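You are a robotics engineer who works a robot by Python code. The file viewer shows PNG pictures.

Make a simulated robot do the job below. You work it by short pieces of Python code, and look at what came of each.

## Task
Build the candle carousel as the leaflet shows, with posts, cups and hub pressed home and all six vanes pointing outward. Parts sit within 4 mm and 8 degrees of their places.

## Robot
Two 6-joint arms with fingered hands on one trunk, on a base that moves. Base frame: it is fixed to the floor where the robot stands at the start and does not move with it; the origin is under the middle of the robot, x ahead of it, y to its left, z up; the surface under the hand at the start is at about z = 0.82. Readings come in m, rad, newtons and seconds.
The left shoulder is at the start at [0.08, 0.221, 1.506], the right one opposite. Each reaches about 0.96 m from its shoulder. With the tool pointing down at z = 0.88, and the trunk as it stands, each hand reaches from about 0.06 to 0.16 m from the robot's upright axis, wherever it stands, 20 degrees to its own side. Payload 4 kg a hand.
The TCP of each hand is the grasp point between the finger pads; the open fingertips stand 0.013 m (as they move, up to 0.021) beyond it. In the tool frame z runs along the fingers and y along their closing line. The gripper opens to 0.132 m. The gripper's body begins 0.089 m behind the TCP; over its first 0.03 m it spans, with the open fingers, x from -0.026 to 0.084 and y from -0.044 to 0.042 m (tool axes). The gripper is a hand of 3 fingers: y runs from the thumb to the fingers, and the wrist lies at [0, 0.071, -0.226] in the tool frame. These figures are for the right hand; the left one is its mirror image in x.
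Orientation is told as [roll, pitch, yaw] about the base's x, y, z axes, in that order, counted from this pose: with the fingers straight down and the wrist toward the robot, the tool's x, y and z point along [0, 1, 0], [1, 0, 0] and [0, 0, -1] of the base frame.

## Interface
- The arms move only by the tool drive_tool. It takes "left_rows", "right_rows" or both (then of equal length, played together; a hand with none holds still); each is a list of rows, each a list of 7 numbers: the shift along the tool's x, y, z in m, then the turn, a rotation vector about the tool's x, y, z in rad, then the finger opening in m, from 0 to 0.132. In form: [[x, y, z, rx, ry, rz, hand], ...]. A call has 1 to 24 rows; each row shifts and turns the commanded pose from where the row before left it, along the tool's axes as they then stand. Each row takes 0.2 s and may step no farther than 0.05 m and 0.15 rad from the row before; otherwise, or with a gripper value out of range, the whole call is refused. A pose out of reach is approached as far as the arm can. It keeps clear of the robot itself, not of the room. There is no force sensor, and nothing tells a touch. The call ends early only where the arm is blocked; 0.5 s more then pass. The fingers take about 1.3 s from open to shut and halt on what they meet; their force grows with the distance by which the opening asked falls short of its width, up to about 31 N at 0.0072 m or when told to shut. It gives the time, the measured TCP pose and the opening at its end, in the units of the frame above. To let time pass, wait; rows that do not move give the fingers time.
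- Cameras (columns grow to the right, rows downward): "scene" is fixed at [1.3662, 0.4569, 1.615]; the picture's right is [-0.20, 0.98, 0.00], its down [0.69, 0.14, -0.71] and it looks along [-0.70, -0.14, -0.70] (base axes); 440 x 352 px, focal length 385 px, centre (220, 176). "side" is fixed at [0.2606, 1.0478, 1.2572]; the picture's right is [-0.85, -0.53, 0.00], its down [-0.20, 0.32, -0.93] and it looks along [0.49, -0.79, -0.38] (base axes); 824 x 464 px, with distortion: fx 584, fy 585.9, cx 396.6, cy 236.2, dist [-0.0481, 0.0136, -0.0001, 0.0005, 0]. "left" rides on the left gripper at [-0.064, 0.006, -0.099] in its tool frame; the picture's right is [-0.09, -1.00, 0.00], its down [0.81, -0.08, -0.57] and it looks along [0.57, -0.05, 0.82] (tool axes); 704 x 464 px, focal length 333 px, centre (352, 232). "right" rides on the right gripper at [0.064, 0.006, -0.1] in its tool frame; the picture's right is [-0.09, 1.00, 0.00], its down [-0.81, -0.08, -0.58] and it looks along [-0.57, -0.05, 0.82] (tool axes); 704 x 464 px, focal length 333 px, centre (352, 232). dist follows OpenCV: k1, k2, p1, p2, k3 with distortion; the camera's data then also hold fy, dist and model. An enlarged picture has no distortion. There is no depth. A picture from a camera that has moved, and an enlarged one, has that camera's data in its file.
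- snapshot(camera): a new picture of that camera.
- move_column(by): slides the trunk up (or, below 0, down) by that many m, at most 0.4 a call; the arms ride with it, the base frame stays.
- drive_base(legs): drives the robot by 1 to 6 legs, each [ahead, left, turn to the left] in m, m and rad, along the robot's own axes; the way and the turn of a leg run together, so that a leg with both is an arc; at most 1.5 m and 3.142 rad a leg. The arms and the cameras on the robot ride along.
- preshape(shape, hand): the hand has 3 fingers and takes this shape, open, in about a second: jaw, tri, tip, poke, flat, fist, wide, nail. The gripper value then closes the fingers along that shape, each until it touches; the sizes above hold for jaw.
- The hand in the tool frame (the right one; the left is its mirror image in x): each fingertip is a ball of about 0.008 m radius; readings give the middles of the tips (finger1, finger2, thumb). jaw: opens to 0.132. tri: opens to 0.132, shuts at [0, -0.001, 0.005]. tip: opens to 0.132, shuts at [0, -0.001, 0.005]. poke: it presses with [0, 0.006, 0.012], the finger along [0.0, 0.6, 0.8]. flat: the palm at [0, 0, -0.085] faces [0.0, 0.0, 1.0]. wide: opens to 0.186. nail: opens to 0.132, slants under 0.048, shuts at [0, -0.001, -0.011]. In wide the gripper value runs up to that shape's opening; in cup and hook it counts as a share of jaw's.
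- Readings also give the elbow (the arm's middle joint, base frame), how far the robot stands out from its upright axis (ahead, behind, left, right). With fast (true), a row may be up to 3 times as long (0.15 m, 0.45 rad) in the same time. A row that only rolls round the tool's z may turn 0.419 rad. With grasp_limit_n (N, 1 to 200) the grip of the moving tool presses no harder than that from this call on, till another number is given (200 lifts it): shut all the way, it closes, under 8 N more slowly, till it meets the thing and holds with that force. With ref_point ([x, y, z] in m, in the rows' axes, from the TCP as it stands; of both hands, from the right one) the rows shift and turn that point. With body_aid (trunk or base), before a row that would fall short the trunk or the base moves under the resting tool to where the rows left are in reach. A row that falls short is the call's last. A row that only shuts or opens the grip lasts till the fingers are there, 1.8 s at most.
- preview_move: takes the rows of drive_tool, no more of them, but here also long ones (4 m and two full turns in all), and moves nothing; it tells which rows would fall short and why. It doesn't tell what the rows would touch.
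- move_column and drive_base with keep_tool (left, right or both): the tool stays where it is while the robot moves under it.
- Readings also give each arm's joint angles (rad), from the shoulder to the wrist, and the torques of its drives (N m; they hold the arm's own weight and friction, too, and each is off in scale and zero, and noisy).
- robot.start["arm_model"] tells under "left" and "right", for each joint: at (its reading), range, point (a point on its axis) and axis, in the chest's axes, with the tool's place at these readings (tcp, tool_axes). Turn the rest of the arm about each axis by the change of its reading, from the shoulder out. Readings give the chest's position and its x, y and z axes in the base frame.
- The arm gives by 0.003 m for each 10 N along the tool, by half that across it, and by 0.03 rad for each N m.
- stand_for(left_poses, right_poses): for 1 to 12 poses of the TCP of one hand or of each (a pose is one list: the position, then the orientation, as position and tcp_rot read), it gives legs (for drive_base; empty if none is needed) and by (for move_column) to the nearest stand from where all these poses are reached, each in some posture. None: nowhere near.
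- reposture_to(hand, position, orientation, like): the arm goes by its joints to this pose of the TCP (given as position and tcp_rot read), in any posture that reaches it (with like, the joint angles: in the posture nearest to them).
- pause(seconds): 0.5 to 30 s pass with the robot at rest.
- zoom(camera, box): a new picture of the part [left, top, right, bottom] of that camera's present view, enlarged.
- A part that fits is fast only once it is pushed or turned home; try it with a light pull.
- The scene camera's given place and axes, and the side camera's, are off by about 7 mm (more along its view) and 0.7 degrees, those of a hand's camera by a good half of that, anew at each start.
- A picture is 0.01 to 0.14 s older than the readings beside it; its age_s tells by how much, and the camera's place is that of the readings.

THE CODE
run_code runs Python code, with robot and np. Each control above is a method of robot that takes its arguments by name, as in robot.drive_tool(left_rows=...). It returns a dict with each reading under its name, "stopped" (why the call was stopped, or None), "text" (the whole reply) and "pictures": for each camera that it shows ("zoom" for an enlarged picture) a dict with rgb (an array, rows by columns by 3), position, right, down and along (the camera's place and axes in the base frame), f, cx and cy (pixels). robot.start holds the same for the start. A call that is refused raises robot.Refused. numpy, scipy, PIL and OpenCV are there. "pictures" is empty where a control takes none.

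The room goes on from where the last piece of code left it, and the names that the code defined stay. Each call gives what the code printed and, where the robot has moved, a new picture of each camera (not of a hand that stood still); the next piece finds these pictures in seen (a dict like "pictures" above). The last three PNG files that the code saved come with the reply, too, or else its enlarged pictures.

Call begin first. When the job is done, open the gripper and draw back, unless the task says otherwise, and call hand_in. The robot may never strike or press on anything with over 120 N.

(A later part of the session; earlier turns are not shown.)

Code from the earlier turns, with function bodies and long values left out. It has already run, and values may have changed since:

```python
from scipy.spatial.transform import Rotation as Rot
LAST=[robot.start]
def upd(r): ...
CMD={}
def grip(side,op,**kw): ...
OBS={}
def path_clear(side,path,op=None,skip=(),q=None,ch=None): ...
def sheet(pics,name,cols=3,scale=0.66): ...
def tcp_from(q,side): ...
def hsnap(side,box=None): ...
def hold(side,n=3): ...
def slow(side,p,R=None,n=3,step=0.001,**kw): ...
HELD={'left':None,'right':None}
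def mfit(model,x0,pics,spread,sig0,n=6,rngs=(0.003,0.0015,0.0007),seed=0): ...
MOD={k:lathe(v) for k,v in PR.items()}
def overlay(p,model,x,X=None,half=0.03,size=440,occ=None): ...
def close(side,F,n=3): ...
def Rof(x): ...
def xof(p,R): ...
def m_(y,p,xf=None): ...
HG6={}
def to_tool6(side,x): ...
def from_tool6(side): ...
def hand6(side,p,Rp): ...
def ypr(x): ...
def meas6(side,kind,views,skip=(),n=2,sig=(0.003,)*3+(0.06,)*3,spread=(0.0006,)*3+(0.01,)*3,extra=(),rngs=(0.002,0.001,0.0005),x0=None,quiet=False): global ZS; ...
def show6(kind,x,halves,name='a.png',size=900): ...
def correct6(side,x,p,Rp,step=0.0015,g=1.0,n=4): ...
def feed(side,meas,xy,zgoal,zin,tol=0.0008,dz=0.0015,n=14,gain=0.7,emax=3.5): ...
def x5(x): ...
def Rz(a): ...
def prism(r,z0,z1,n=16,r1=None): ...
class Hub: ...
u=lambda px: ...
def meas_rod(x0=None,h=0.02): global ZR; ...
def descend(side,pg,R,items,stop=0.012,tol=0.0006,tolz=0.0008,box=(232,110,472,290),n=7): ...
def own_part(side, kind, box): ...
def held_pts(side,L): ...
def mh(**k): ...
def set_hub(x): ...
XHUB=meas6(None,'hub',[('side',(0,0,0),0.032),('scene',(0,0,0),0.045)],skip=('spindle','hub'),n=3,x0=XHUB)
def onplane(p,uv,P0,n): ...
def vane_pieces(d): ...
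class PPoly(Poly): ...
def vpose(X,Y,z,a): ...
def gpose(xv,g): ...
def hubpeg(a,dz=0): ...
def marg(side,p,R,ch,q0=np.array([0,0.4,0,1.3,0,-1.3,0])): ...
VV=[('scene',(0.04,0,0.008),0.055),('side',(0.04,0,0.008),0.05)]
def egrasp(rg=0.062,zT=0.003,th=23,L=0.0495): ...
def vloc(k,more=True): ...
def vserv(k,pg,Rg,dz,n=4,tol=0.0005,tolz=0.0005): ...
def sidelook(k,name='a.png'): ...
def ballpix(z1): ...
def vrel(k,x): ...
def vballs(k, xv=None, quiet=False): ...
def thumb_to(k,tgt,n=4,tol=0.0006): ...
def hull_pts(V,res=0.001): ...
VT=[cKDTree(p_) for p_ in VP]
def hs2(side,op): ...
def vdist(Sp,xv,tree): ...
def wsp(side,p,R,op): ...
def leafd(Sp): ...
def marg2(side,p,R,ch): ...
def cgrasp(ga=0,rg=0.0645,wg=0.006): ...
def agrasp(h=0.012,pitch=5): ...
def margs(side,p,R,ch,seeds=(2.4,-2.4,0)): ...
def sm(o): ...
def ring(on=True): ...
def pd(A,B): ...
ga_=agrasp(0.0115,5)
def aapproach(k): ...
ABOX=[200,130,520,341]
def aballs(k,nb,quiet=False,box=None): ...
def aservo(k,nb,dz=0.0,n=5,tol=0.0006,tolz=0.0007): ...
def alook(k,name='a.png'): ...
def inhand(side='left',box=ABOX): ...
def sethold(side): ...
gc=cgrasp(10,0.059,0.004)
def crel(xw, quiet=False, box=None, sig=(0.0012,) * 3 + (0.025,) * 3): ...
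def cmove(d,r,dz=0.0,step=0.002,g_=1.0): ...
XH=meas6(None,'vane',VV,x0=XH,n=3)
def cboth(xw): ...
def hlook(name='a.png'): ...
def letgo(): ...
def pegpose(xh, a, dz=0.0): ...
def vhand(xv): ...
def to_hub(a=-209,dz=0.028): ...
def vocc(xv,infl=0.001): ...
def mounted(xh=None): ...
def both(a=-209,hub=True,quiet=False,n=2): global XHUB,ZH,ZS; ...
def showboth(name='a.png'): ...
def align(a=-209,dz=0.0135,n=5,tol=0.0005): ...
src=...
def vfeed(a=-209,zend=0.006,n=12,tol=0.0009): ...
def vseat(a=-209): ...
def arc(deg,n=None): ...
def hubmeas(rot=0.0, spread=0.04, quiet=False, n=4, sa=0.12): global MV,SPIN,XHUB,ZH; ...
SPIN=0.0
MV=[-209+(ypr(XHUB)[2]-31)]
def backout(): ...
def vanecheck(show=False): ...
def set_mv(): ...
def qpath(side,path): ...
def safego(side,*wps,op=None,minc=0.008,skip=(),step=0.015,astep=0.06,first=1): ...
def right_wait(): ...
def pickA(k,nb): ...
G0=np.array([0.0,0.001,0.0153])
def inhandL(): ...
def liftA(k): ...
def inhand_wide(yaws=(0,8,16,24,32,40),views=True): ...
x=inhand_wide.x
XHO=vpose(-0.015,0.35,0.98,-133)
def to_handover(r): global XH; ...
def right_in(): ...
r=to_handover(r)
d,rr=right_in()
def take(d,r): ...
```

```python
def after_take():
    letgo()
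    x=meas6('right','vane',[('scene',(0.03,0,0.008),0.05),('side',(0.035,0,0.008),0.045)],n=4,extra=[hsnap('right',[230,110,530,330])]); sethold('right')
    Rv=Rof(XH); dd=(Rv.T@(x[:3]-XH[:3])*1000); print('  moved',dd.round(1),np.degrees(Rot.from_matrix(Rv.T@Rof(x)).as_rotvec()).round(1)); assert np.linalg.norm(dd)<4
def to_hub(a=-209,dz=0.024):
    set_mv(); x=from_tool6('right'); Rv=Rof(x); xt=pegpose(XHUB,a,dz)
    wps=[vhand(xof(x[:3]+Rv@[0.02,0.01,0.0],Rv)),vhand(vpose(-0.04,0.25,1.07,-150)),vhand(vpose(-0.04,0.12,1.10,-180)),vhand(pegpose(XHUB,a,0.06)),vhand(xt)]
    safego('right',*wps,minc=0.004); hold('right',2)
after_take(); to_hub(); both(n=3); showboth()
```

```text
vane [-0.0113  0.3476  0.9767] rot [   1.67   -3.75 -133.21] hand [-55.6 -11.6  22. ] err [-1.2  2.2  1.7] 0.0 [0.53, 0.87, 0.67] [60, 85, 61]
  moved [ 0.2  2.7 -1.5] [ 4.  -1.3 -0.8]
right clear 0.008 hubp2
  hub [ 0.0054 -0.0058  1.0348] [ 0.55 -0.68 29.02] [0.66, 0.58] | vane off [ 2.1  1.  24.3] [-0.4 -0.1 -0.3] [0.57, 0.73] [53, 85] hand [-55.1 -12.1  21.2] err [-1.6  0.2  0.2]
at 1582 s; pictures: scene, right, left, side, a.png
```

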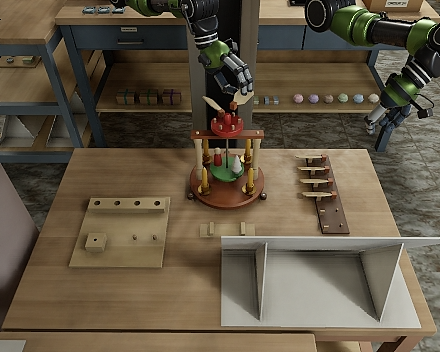

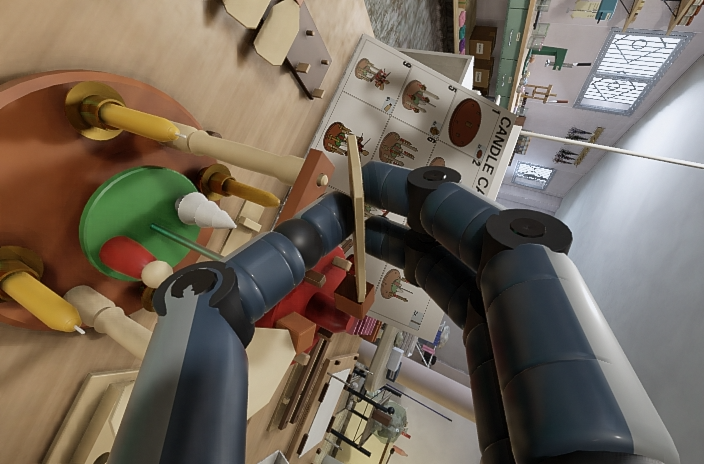

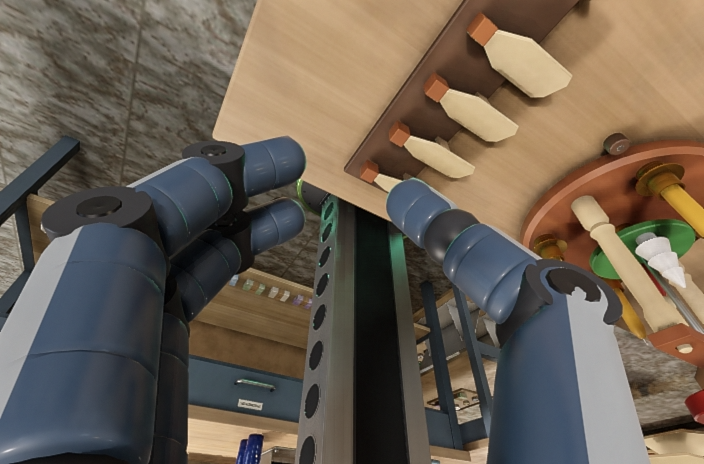

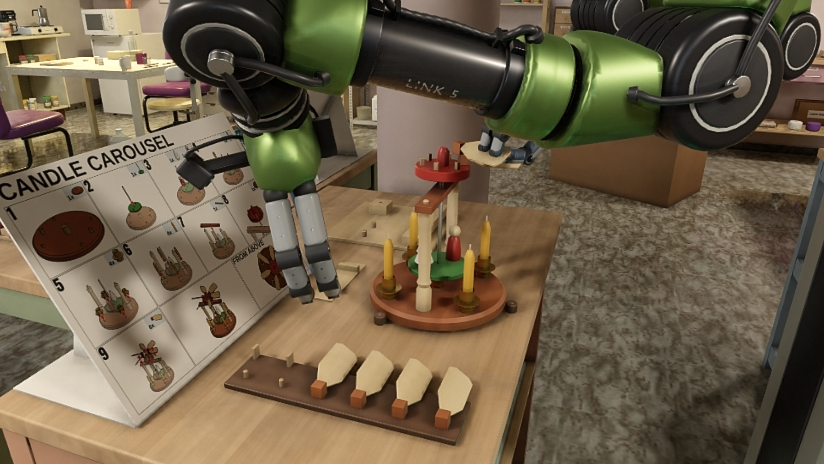

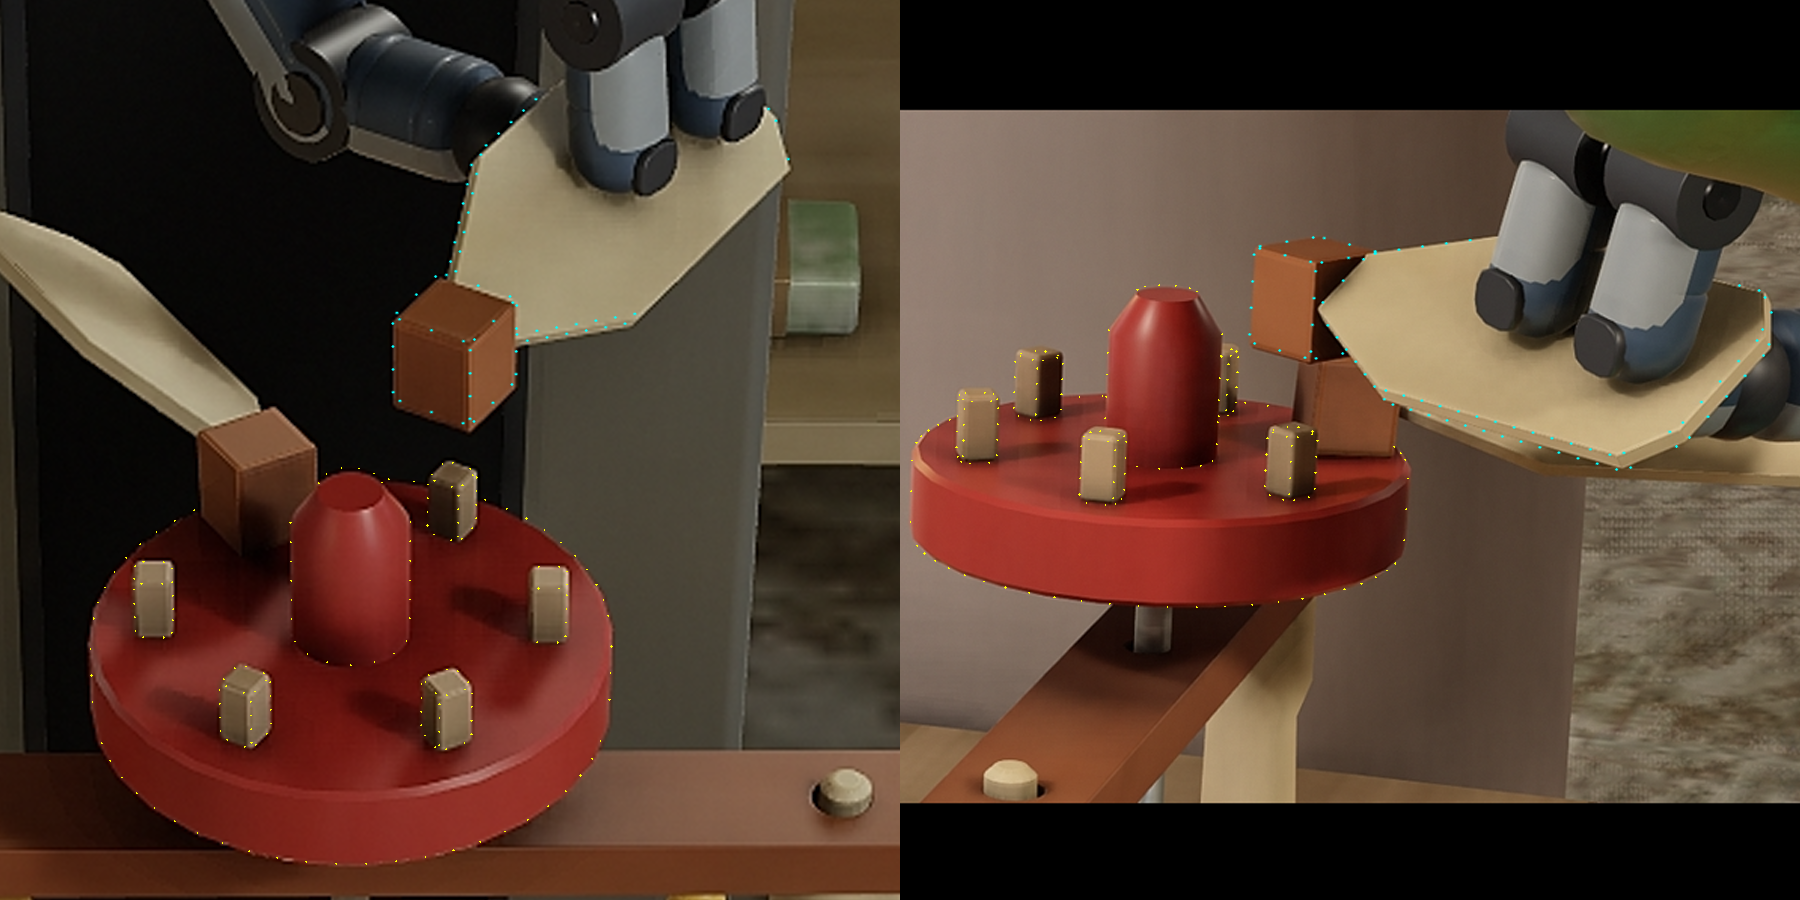

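```python
def seatclear(a=-209):
    xt=pegpose(XHUB,a,0.0); p,R=vhand(xt); out=[]
    for op,dz in ((0.002,0),(0.018,-0.003)):
        Sp=wsp('right',p+[0,0,dz],R,op); out.append(round(min([vdist(Sp,xof(v[:3],Rof(v)@Rot.from_euler('y',4,degrees=True).as_matrix()),t).min() for v in mounted() for t in VT]),4))
    print('room to neighbours',out); return out
def align(a=-209,dz=0.0135,n=5,tol=0.0007):
    for i in range(n):
        e=both.e-[0,0,dz]
        if np.linalg.norm(e[:2])<tol and abs(e[2])<0.0012 and np.abs(both.r).max()<1.3: return True
        xt=pegpose(XHUB,a,dz); big=np.linalg.norm(e)>0.003
        if np.abs(both.r).max()>1.0 and i<2: correct6('right',both.x,xt[:3],Rof(xt),step=0.0015,g=0.7)
        else: slow('right',CMD['right'][0]-Rof(xt)@e*(0.9 if big else 0.6),step=0.002 if big else 0.0007,n=4)
        both(a,hub=False,sr=0.025)
    return np.linalg.norm(both.e[:2])<0.0015
seatclear(); ok=align(); both(sr=0.025); print(ok and vfeed()); showboth()
```

```text
room to neighbours [np.float64(0.0211), np.float64(0.0185)]
  hub [ 0.0054 -0.0058  1.0348] [ 0.55 -0.68 29.02] - | vane off [ 0.  -1.1 17.6] [0.  0.1 1. ] [0.42, 0.59] [73, 85] hand [-54.7  -9.9  22.6] err [-1.6 -1.1  2. ]
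  hub [ 0.0054 -0.0058  1.0348] [ 0.55 -0.68 29.02] - | vane off [ 1.5 -1.5 13.8] [-0.4  0.1  0.3] [0.55, 0.64] [56, 86] hand [-55.4 -11.6  21.2] err [-2.3  3.   2.6]
  hub [ 0.0054 -0.0058  1.0348] [ 0.55 -0.68 29.02] - | vane off [-0.4 -0.2 12.7] [-0.8 -0.1  0.1] [0.79, 0.44] [75, 71] hand [-55.6 -11.7  21.2] err [-1.7  2.4  1.7]
  hub [ 0.0054 -0.0058  1.0347] [ 0.74 -0.76 29.08] [0.66, 0.56] | vane off [-0.4 -0.4 13.4] [-0.4  0.3  0.1] [0.51, 0.68] [73, 85] hand [-55.8 -11.   21. ] err [-1.7  2.4  1.7]
  hub [ 0.0054 -0.0058  1.0347] [ 0.74 -0.76 29.08] - | vane off [-0.5 -0.2 12.7] [-0.3  0.3  0. ] [0.58, 0.68] [73, 85] hand [-55.5 -11.9  21.9] err [-1.5  1.9  3.8]
  hub [ 0.0054 -0.0058  1.0347] [ 0.74 -0.76 29.08] - | vane off [-0.1  0.6 10.9] [-0.5  0.5  0.2] [0.51, 0.69] [71, 85] hand [-56.2 -11.5  22.5] err [-2.8  1.1  3.2]
  hub [ 0.006  -0.0058  1.0348] [ 0.55 -0.46 29.09] [0.72, 0.54] | vane off [0.  0.1 9. ] [-1.1  0.1  0.3] [0.81, 0.59] [72, 83] hand [-55.1 -10.8  23. ] err [-1.4  0.2  2.6]
  hub [ 0.0053 -0.0057  1.0348] [ 0.55 -0.72 29.07] [0.69, 0.54] | vane off [ 0.5 -0.2  7.9] [-0.8  0.4  0.2] [0.51, 0.64] [73, 84] hand [-55.5 -11.6  21.9] err [-2.3  1.8  3.1]
  hub [ 0.0052 -0.0058  1.0348] [ 0.43 -0.74 29.11] [0.63, 0.57] | vane off [ 0.3 -0.2  6.1] [-0.8  0.2  0.4] [0.61, 0.57] [75, 83] hand [-55.9 -12.2  24. ] err [-3.7  0.7  4.3]
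  hub [ 0.0053 -0.0059  1.0347] [ 0.51 -0.81 29.16] [0.72, 0.6] | vane off [1.  0.8 2.8] [-0.7  0.3  0.5] [0.9, 0.76] [68, 58] hand [-55.5 -12.8  21.9] err [-3.4  1.9  2. ]
True
at 1591 s; pictures: scene, right, side, a.png
```

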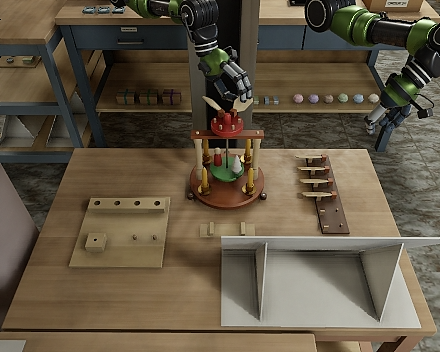

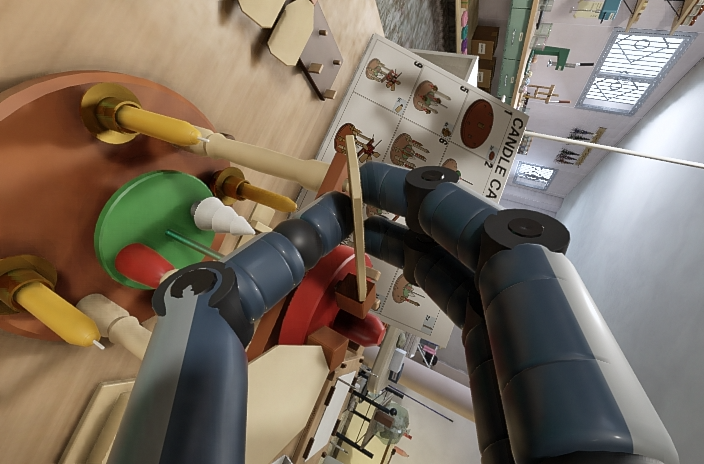

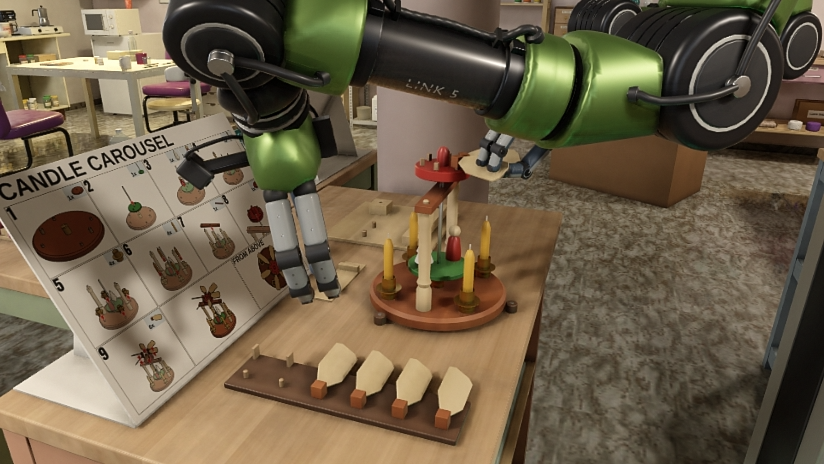

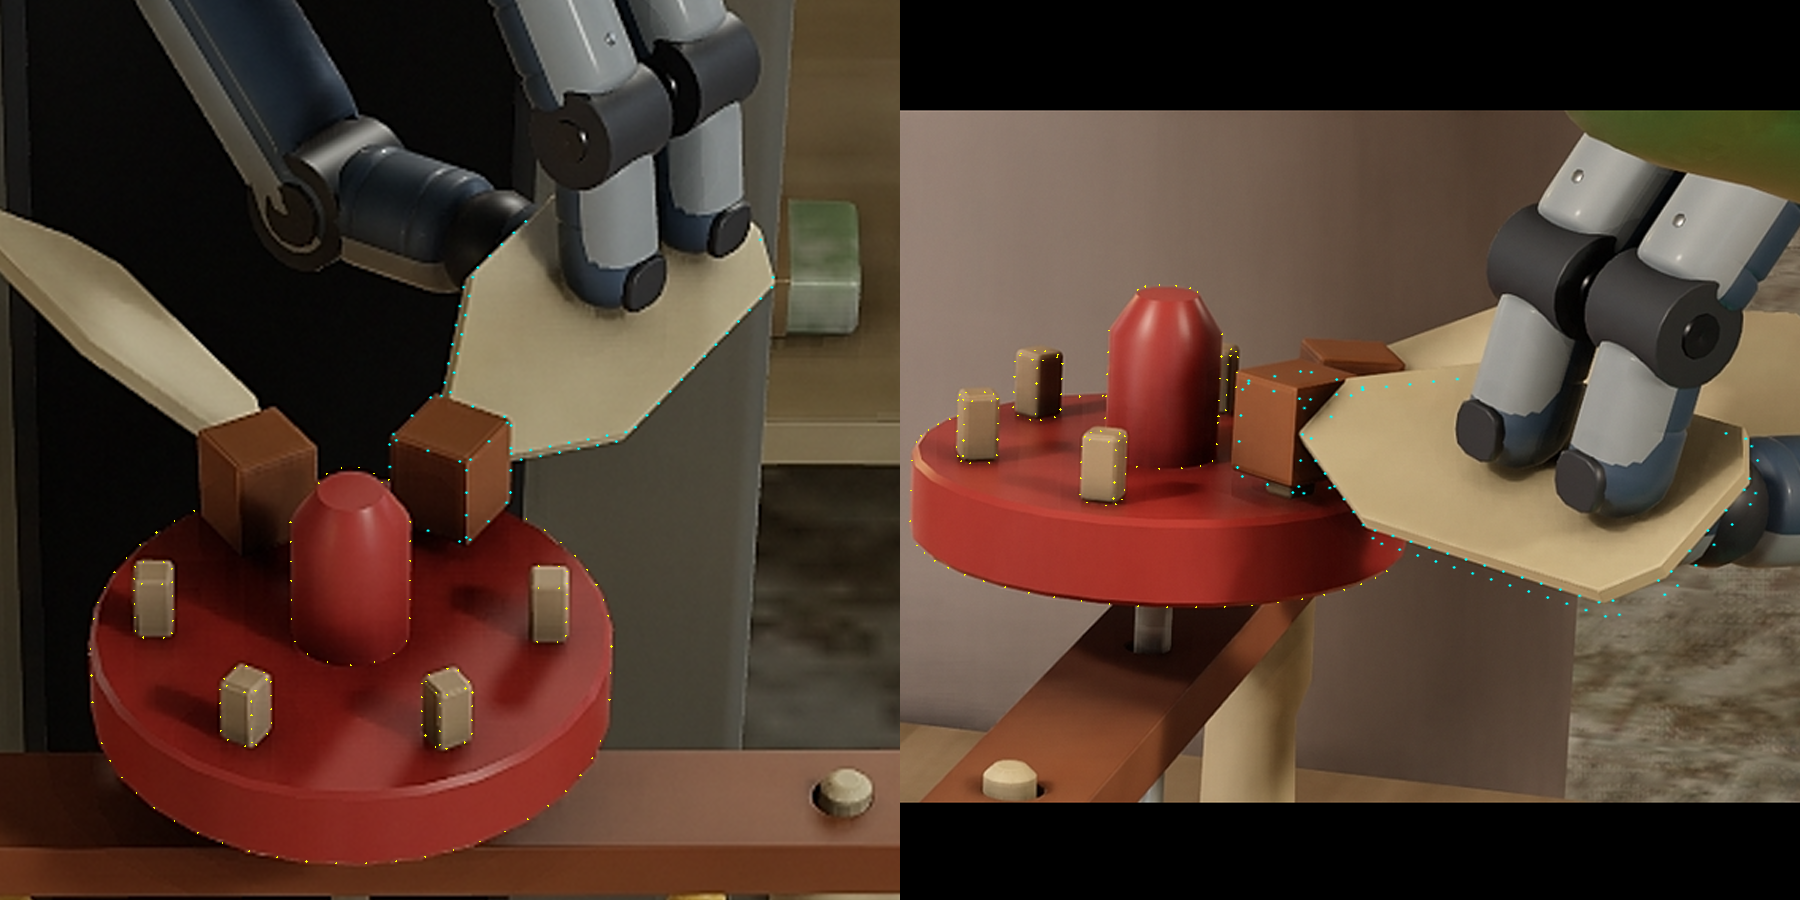

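```python
src=src.replace("np.r_[[0.0006]*3,[0.01]*3],(0.003,)*3","np.r_[[0.0009]*3,[0.008]*3],(0.003,)*3").replace("n=n+1,rngs=(0.002,0.001,0.0005)","n=n+4,rngs=(0.0025,0.0012,0.0005)"); exec(src)
def vseat(a=-209):
    for i in range(7):
        e=both.e
        if e[2]<0.0012 or (both.r[1]>1.5 and e[2]<0.0018): return True
        if both.r[1]>3.0: print('tipping'); return False
        d=-0.3*np.r_[e[:2],0]; d[2]=-min(0.0016,e[2]-0.0004)
        slow('right',CMD['right'][0]+Rof(both.xt)@d,n=3,step=0.0007); both(a,sr=0.03)
    return False
def loosen(a=-209):
    grip('right',0.0068,quiet=True); HELD['right']=None
    slow('right',CMD['right'][0]-[0,0,0.0035],n=4,step=0.001); hold('right',2)
    MV.append(float(a+((ypr(XHUB)[2]-a+30)%60-30))); hubmeas(0,spread=0.01,sa=0.05); return vanecheck(True)
both(sr=0.025); ok=vseat(); print(ok)
if ok: loosen()
```

```text
hub [ 0.0053 -0.0059  1.0347] [ 0.44 -0.78 29.15] [0.69, 0.59] | vane off [-0.1  0.2  4.5] [-0.6  0.4  0.3] [0.56, 0.66] [71, 77] hand [-56.7 -11.1  21.8] err [-3.4  1.9  2. ]
  hub [ 0.006  -0.0058  1.0348] [ 0.49 -0.49 29.18] [0.7, 0.56] | vane off [-0.2 -0.5  2.4] [-0.9  0.4  0.2] [0.58, 0.56] [71, 86] hand [-56.  -12.2  21.6] err [-1.6  2.9  2.6]
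  hub [ 0.0058 -0.0059  1.0348] [ 0.55 -0.58 29.2 ] [0.68, 0.58] | vane off [-0.1  0.1  2. ] [-0.9  0.6  0.3] [0.58, 0.64] [73, 80] hand [-56.1 -11.5  23. ] err [-2.7  1.1  3.9]
  hub [ 0.0058 -0.0059  1.0348] [ 0.53 -0.63 29.22] [0.67, 0.61] | vane off [0.  0.1 0.6] [-1.   0.5  0.5] [0.81, 0.46] [72, 71] hand [-56.1 -10.3  22.2] err [-2.6  1.1  2.5]
True
  hub [ 0.0052 -0.0056  1.0348] [ 0.6  -0.68 29.21] [0.66, 0.52] [149, 136] total spin 57.7 vanes [-151. -211.]
  vane at -151 off [-0.   0.   1.4] rot [0.3 3.8 0.1] [0.8, 0.72] [91, 29]
  vane at -211 off [-0.2  0.1  1.3] rot [0.1 4.1 0.4] [0.47, 0.65] [57, 85]
at 1596 s; pictures: scene, right, side, a.png
```

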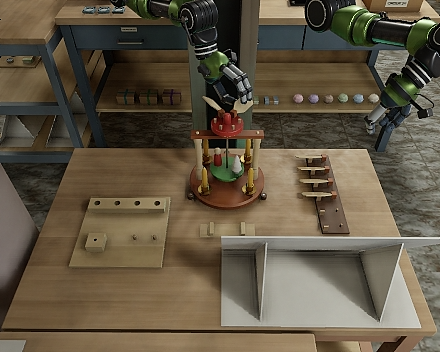

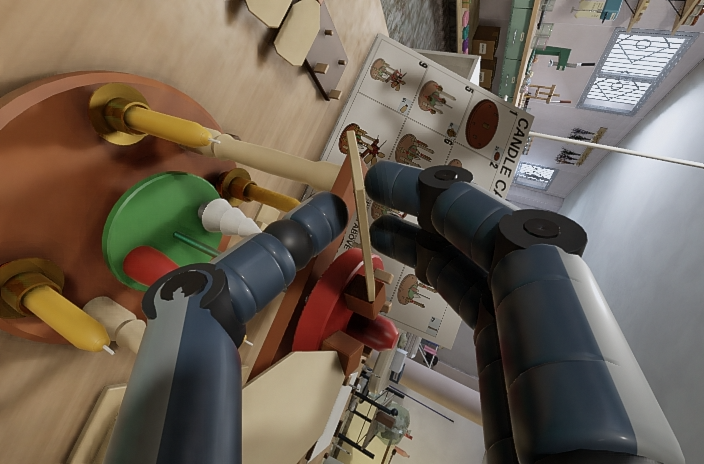

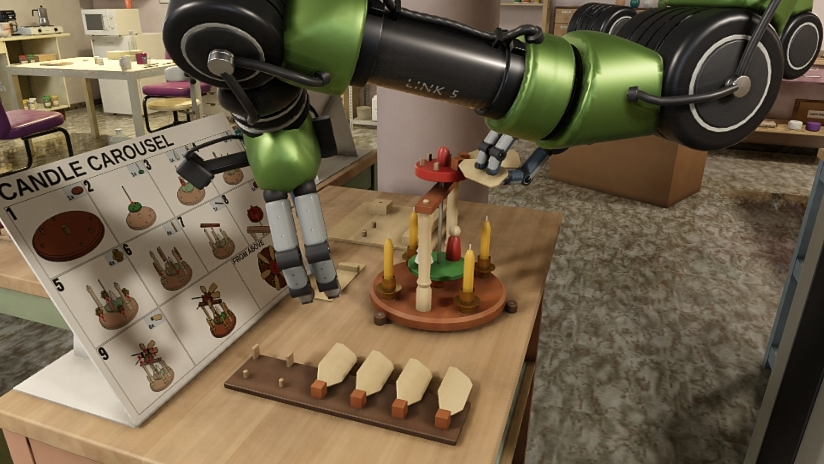

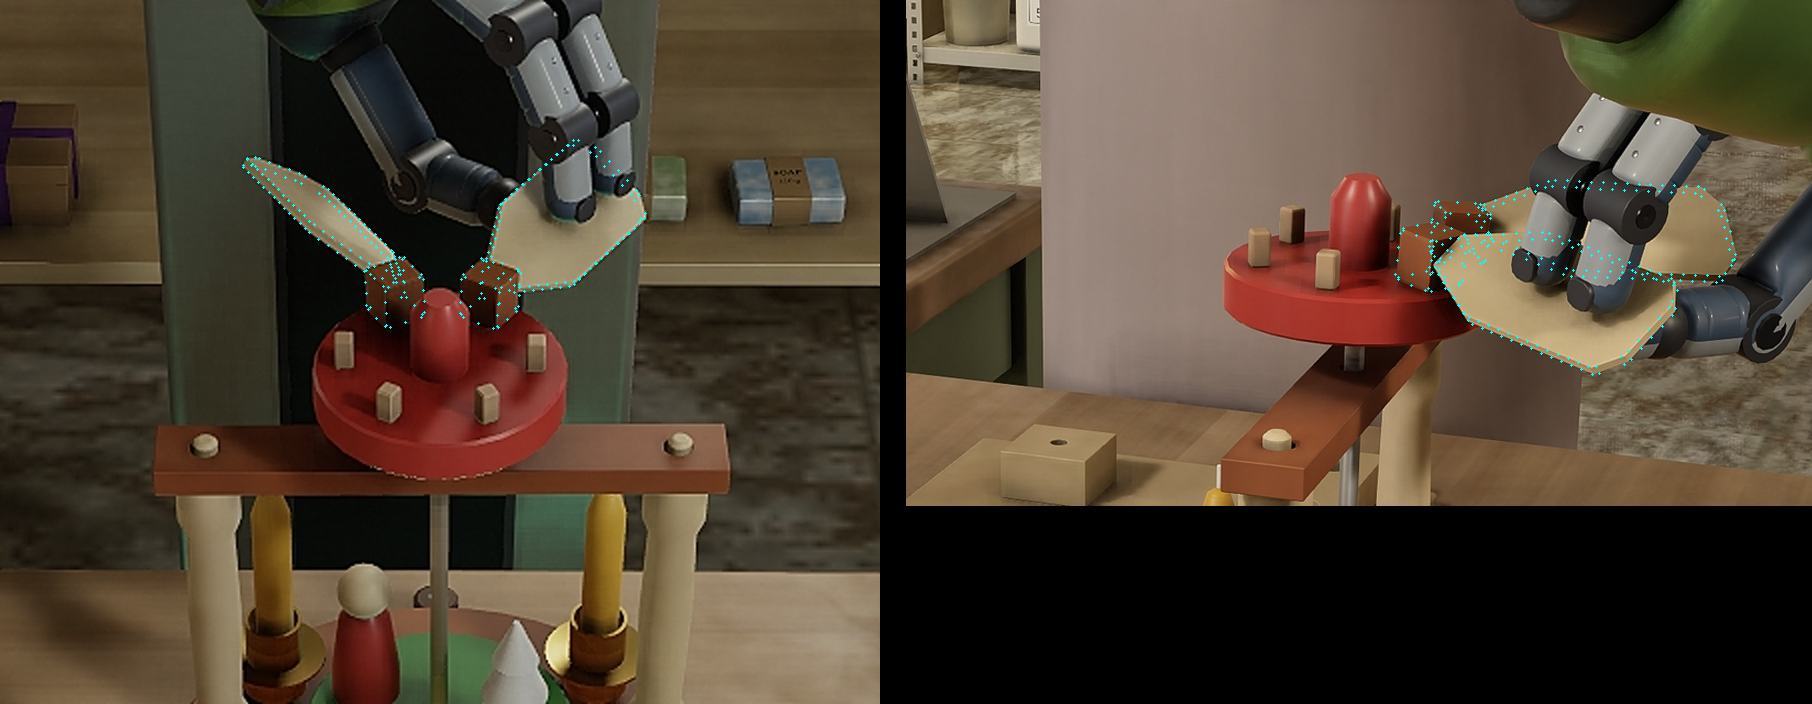

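```python
def crank(target):
    # target: total spin wanted
    need=target-SPIN
    arc(need/2+5); hubmeas(need/2)
    rest=target-SPIN; arc(rest); hubmeas(rest)
    set_mv(); p,R=CMD['right']; last=f'mv{len(MV)-1}'
    print('backout clear',path_clear('right',[(p-R[:,2]*s+[0,0,s/9],R) for s in (0,0.012,0.025,0.035)],0.018,skip=(last,)))
    backout(); hubmeas(0,spread=0.01,sa=0.05); return vanecheck(True)
crank(120);
```

```text
hub [ 0.0052 -0.0059  1.0349] [ 0.55 -0.6   2.86] [0.63, 0.61] [152, 145] total spin 91.4 vanes [-117. -177.]
  hub [ 0.0052 -0.0058  1.0348] [ 0.73 -0.67 31.06] [0.65, 0.51] [156, 156] total spin 119.6 vanes [ -89. -149.]
backout clear ((0.0084, 'mv0_0', 1), np.float64(2.2130067869256888e-13))
  hub [ 0.0052 -0.0058  1.0348] [ 0.48 -0.73 31.34] [0.66, 0.54] [155, 155] total spin 119.9 vanes [ -89. -149.]
  vane at -89 off [-0.1 -0.2  1.2] rot [-0.5  3.7 -0.2] [0.84, 0.63] [45, 51]
  vane at -149 off [-0.   0.4  1.4] rot [-0.2  3.9 -0.2] [0.86, 0.71] [83, 95]
at 1607 s; pictures: scene, right, side, a.png
```

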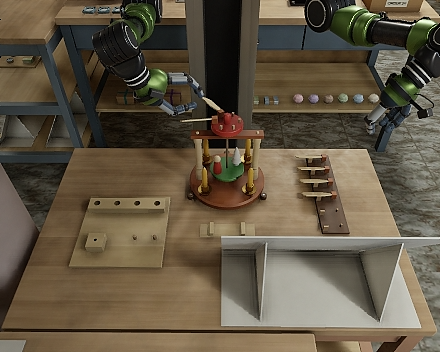

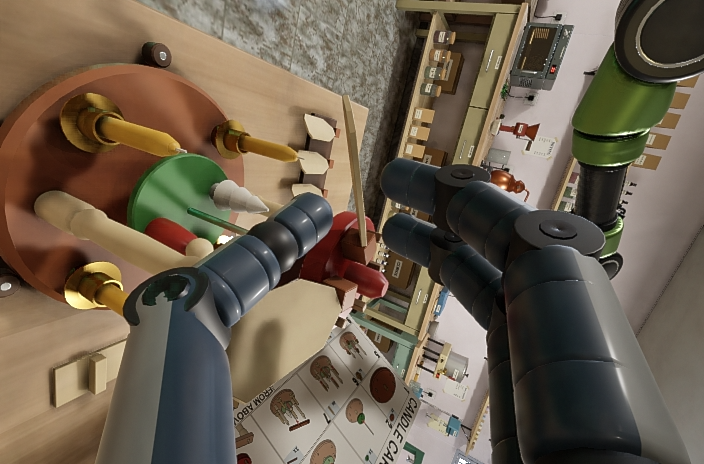

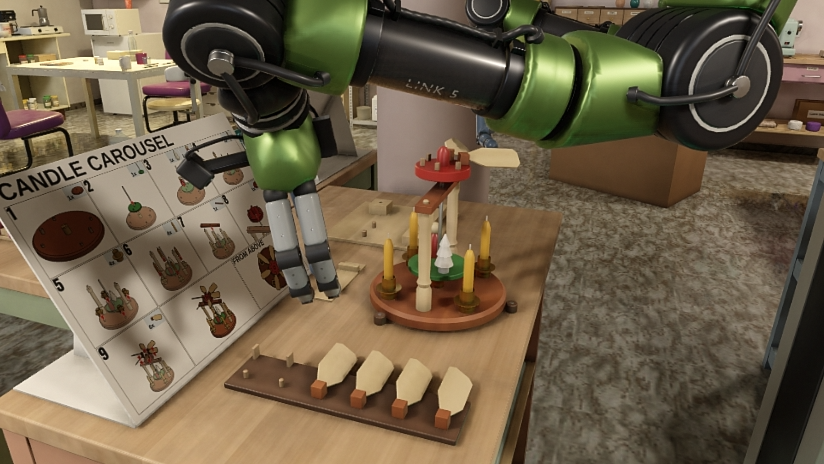

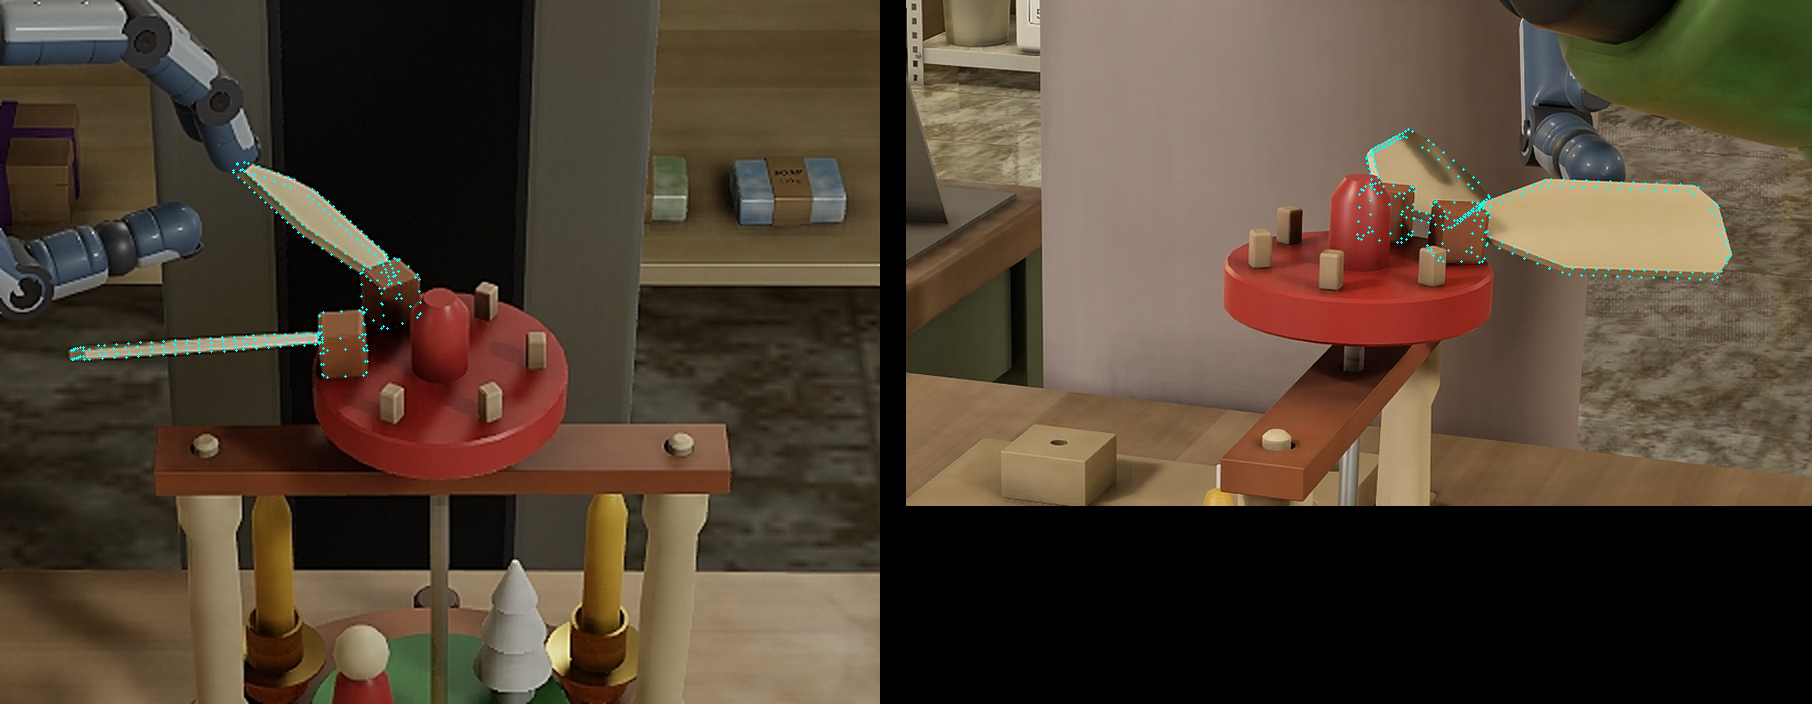

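```python
def liftA(k):
    close('left',4); assert 0.0085<LAST[0]['left_opening']<0.0125
    r=inhand_wide((0,4))
    slow('left',CMD['left'][0]+[0,0,0.006],step=0.001); r=inhand_wide((2,8,14))
    slow('left',CMD['left'][0]+[0,0,0.007],step=0.001); upd(robot.pause(seconds=2)); r=inhand_wide((4,10,16,22,28))
    upd(robot.pause(seconds=3)); r2=inhand_wide((-r[2]-2,-r[2]+4)); sethold('left'); OBS.pop(f'v{k}',None)
    print('drift',(r2-r).round(1)); return r2
right_wait(); ok=pickA(3,[2]); print(ok)
if ok:
    r=liftA(3); alook(3)
```

```text
right clear 0.024 mv0_0
left clear 0.005 v3
  off [ 3.   0.1 21.7] rot [0.  0.1 0.1] vis-read [ 0.5 -0.6 -0.7] [0.72] [92] err [ 0.1 -2.4  0.4]
  off [-1.4  2.1  0.6] rot [0.  0.  0.1] vis-read [-0.4  0.8 -1.5] [0.81] [86] err [ 2.8 -2.  -0.1]
  off [-0.6 -0.3  0.8] rot [0.  0.  0.1] vis-read [-0.8 -0.1 -1.3] [0.85] [95] err [ 2.8 -0.5  0.5]
  off [0.8 0.3 0. ] rot [-0.   0.   0.1] vis-read [-0.7  0.4 -0.7] [0.8] [91] err [ 3.3 -1.9 -0.4]
  off [ 0.3  0.1 -0.4] rot [-0.   0.   0.1] vis-read [-0.7  0.5 -0.7] [0.8] [91] err [ 3.2 -1.9 -0.7]
True
closed 0.0111 [[-0.0119, 0.0121, 0.0058], [0.0117, 0.0132, 0.0049], [0.0002, -0.0139, 0.0044]]
   tool in vane: rot [-3.9  1.  -3.5] balls [[-13.3, -10.3, 10.4], [10.1, -12.6, 13.0], [0.3, 15.0, 10.9]] [0.91] [56] 49.9 0.0111
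   tool in vane: rot [-2.9  1.3 -5.4] balls [[-13.5, -9.7, 10.1], [9.8, -12.9, 12.6], [0.9, 15.2, 10.9]] [0.89] [57] 50.7 0.0111
   tool in vane: rot [-3.8  0.2 -5.6] balls [[-13.1, -9.8, 9.4], [11.2, -11.8, 12.5], [1.3, 15.0, 10.1]] [0.86] [59] 49.9 0.0111
   tool in vane: rot [-3.5  0.4 -5.7] balls [[-13.7, -9.7, 10.0], [10.7, -11.7, 13.1], [0.8, 15.1, 10.8]] [0.85] [59] 49.2 0.0111
drift [ 0.3  0.2 -0.1]
at 1633 s; pictures: scene, right, left, side, a.png
```

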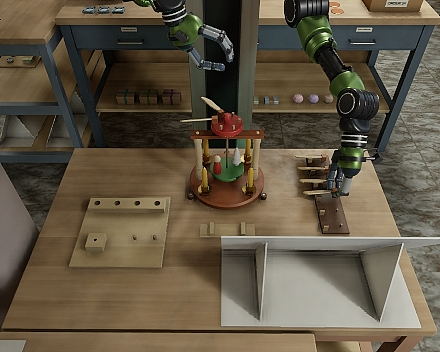

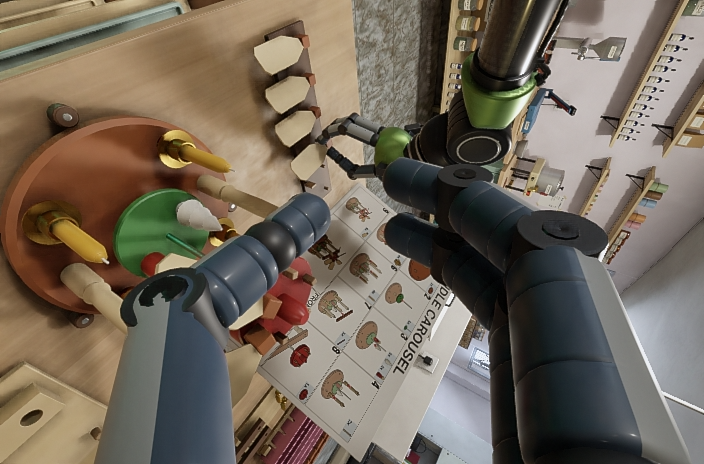

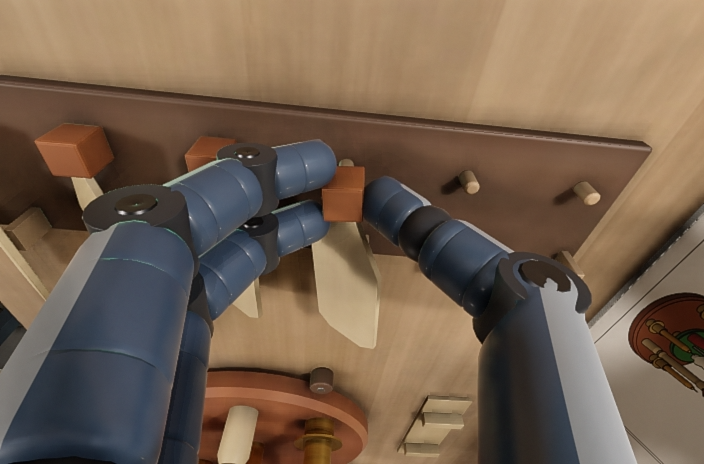

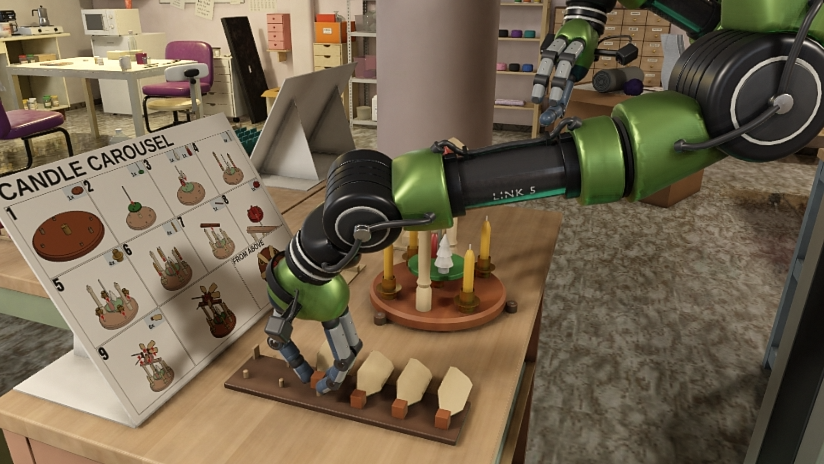

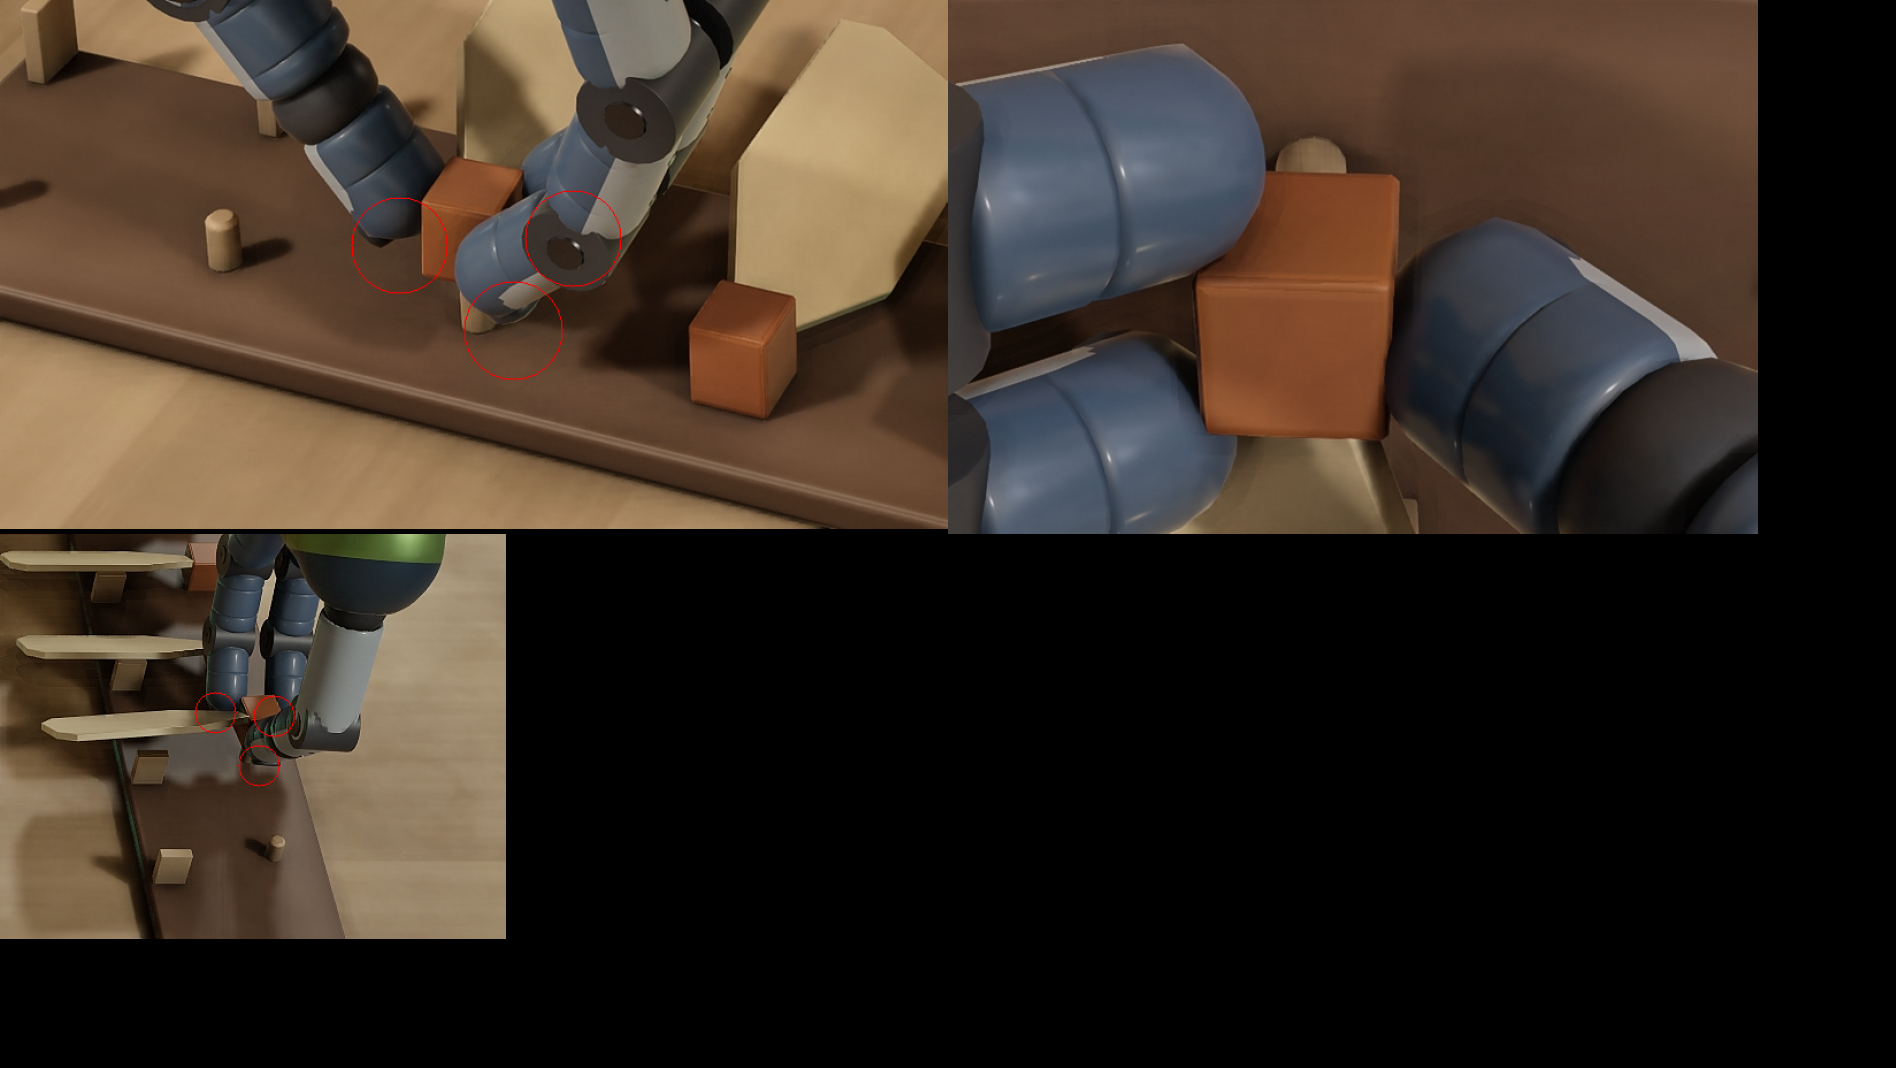

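```python
def take(d,r):
    cmove(d,r,-0.018,step=0.004); d,r=cboth(XH); assert abs(d[1])<0.004
    cmove(d,r*0.7,0.0,step=0.002)
    for i in range(4):
        d,r=cboth(XH)
        if abs(d[1])<0.0006 and np.abs(d).max()<0.002: break
        if i<3: cmove(d,r*0.4,0.0,step=0.001,g_=0.7)
    assert abs(d[1])<0.0012 and np.abs(d).max()<0.003
    grip('right',0.010,quiet=True); hold('right',2)
    close('right',8); d,r=cboth(XH); assert LAST[0]['right_opening']<0.0035 and abs(d[1])<0.0012
def handover(r):
    r2=to_handover(r); assert np.abs(r2-r).max()<12
    d,rr=right_in(); assert abs(d[1])<0.006
    take(d,rr); hlook()
handover(r)
```

```text
left clear 0.042 v2
   tool in vane: rot [-3.7  0.3 -7.3] balls [[-14.9, -9.5, 11.0], [9.4, -12.2, 14.1], [-0.0, 14.4, 13.0]] [0.9] [59] 54.7 0.0108
   vane [-0.0132  0.3482  0.9798] rot [   0.6    -0.16 -130.7 ] [0.86, 0.8] [42, 55]
   hand cam vs fixed [ 1.4  0.6 -0.4] [-0.2 -0.2 -0.7]
right clear 0.032 other arm
  cam [  0.7   3.  -30.2] [-0.1 -0.8 -0.1] world [ -0.6   4.8 -32.2] [-0.  -0.1  0. ] 0.0176
  cam [  0.3   1.8 -19.4] [1.3 0.5 1. ] world [  1.2   1.1 -19.4] [-0.1 -0.1  0. ] 0.0176
  cam [-0.5 -2.3  2.1] [-0.5 -0.9 -0.6] world [-0.3 -2.3 -0. ] [-0.5  0.3 -0.5] 0.0176
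  cam [ 0.2 -0.7  2.9] [-0.6 -1.2 -0.6] world [ 0.9 -0.2  0.8] [-0.5  0.2 -0.4] 0.0176
  cam [ 0.6 -0.2 -3. ] [-0.9  1.1 -0.6] world [ 0.1  0.1 -1.7] [-0.5  0.2 -0.4] 0.0176
closed 0.0 [[0.0121, 0.0083, 0.0051], [-0.0122, 0.0081, 0.0041], [0.0, -0.0083, 0.0035]]
  cam [ 0.1 -0.6  0.8] [-2.  -1.4 -0.5] world [-0.  -0.2 -1.5] [-0.5  0.2 -0.4] 0.0
at 1653 s; pictures: scene, right, left, side, a.png
```

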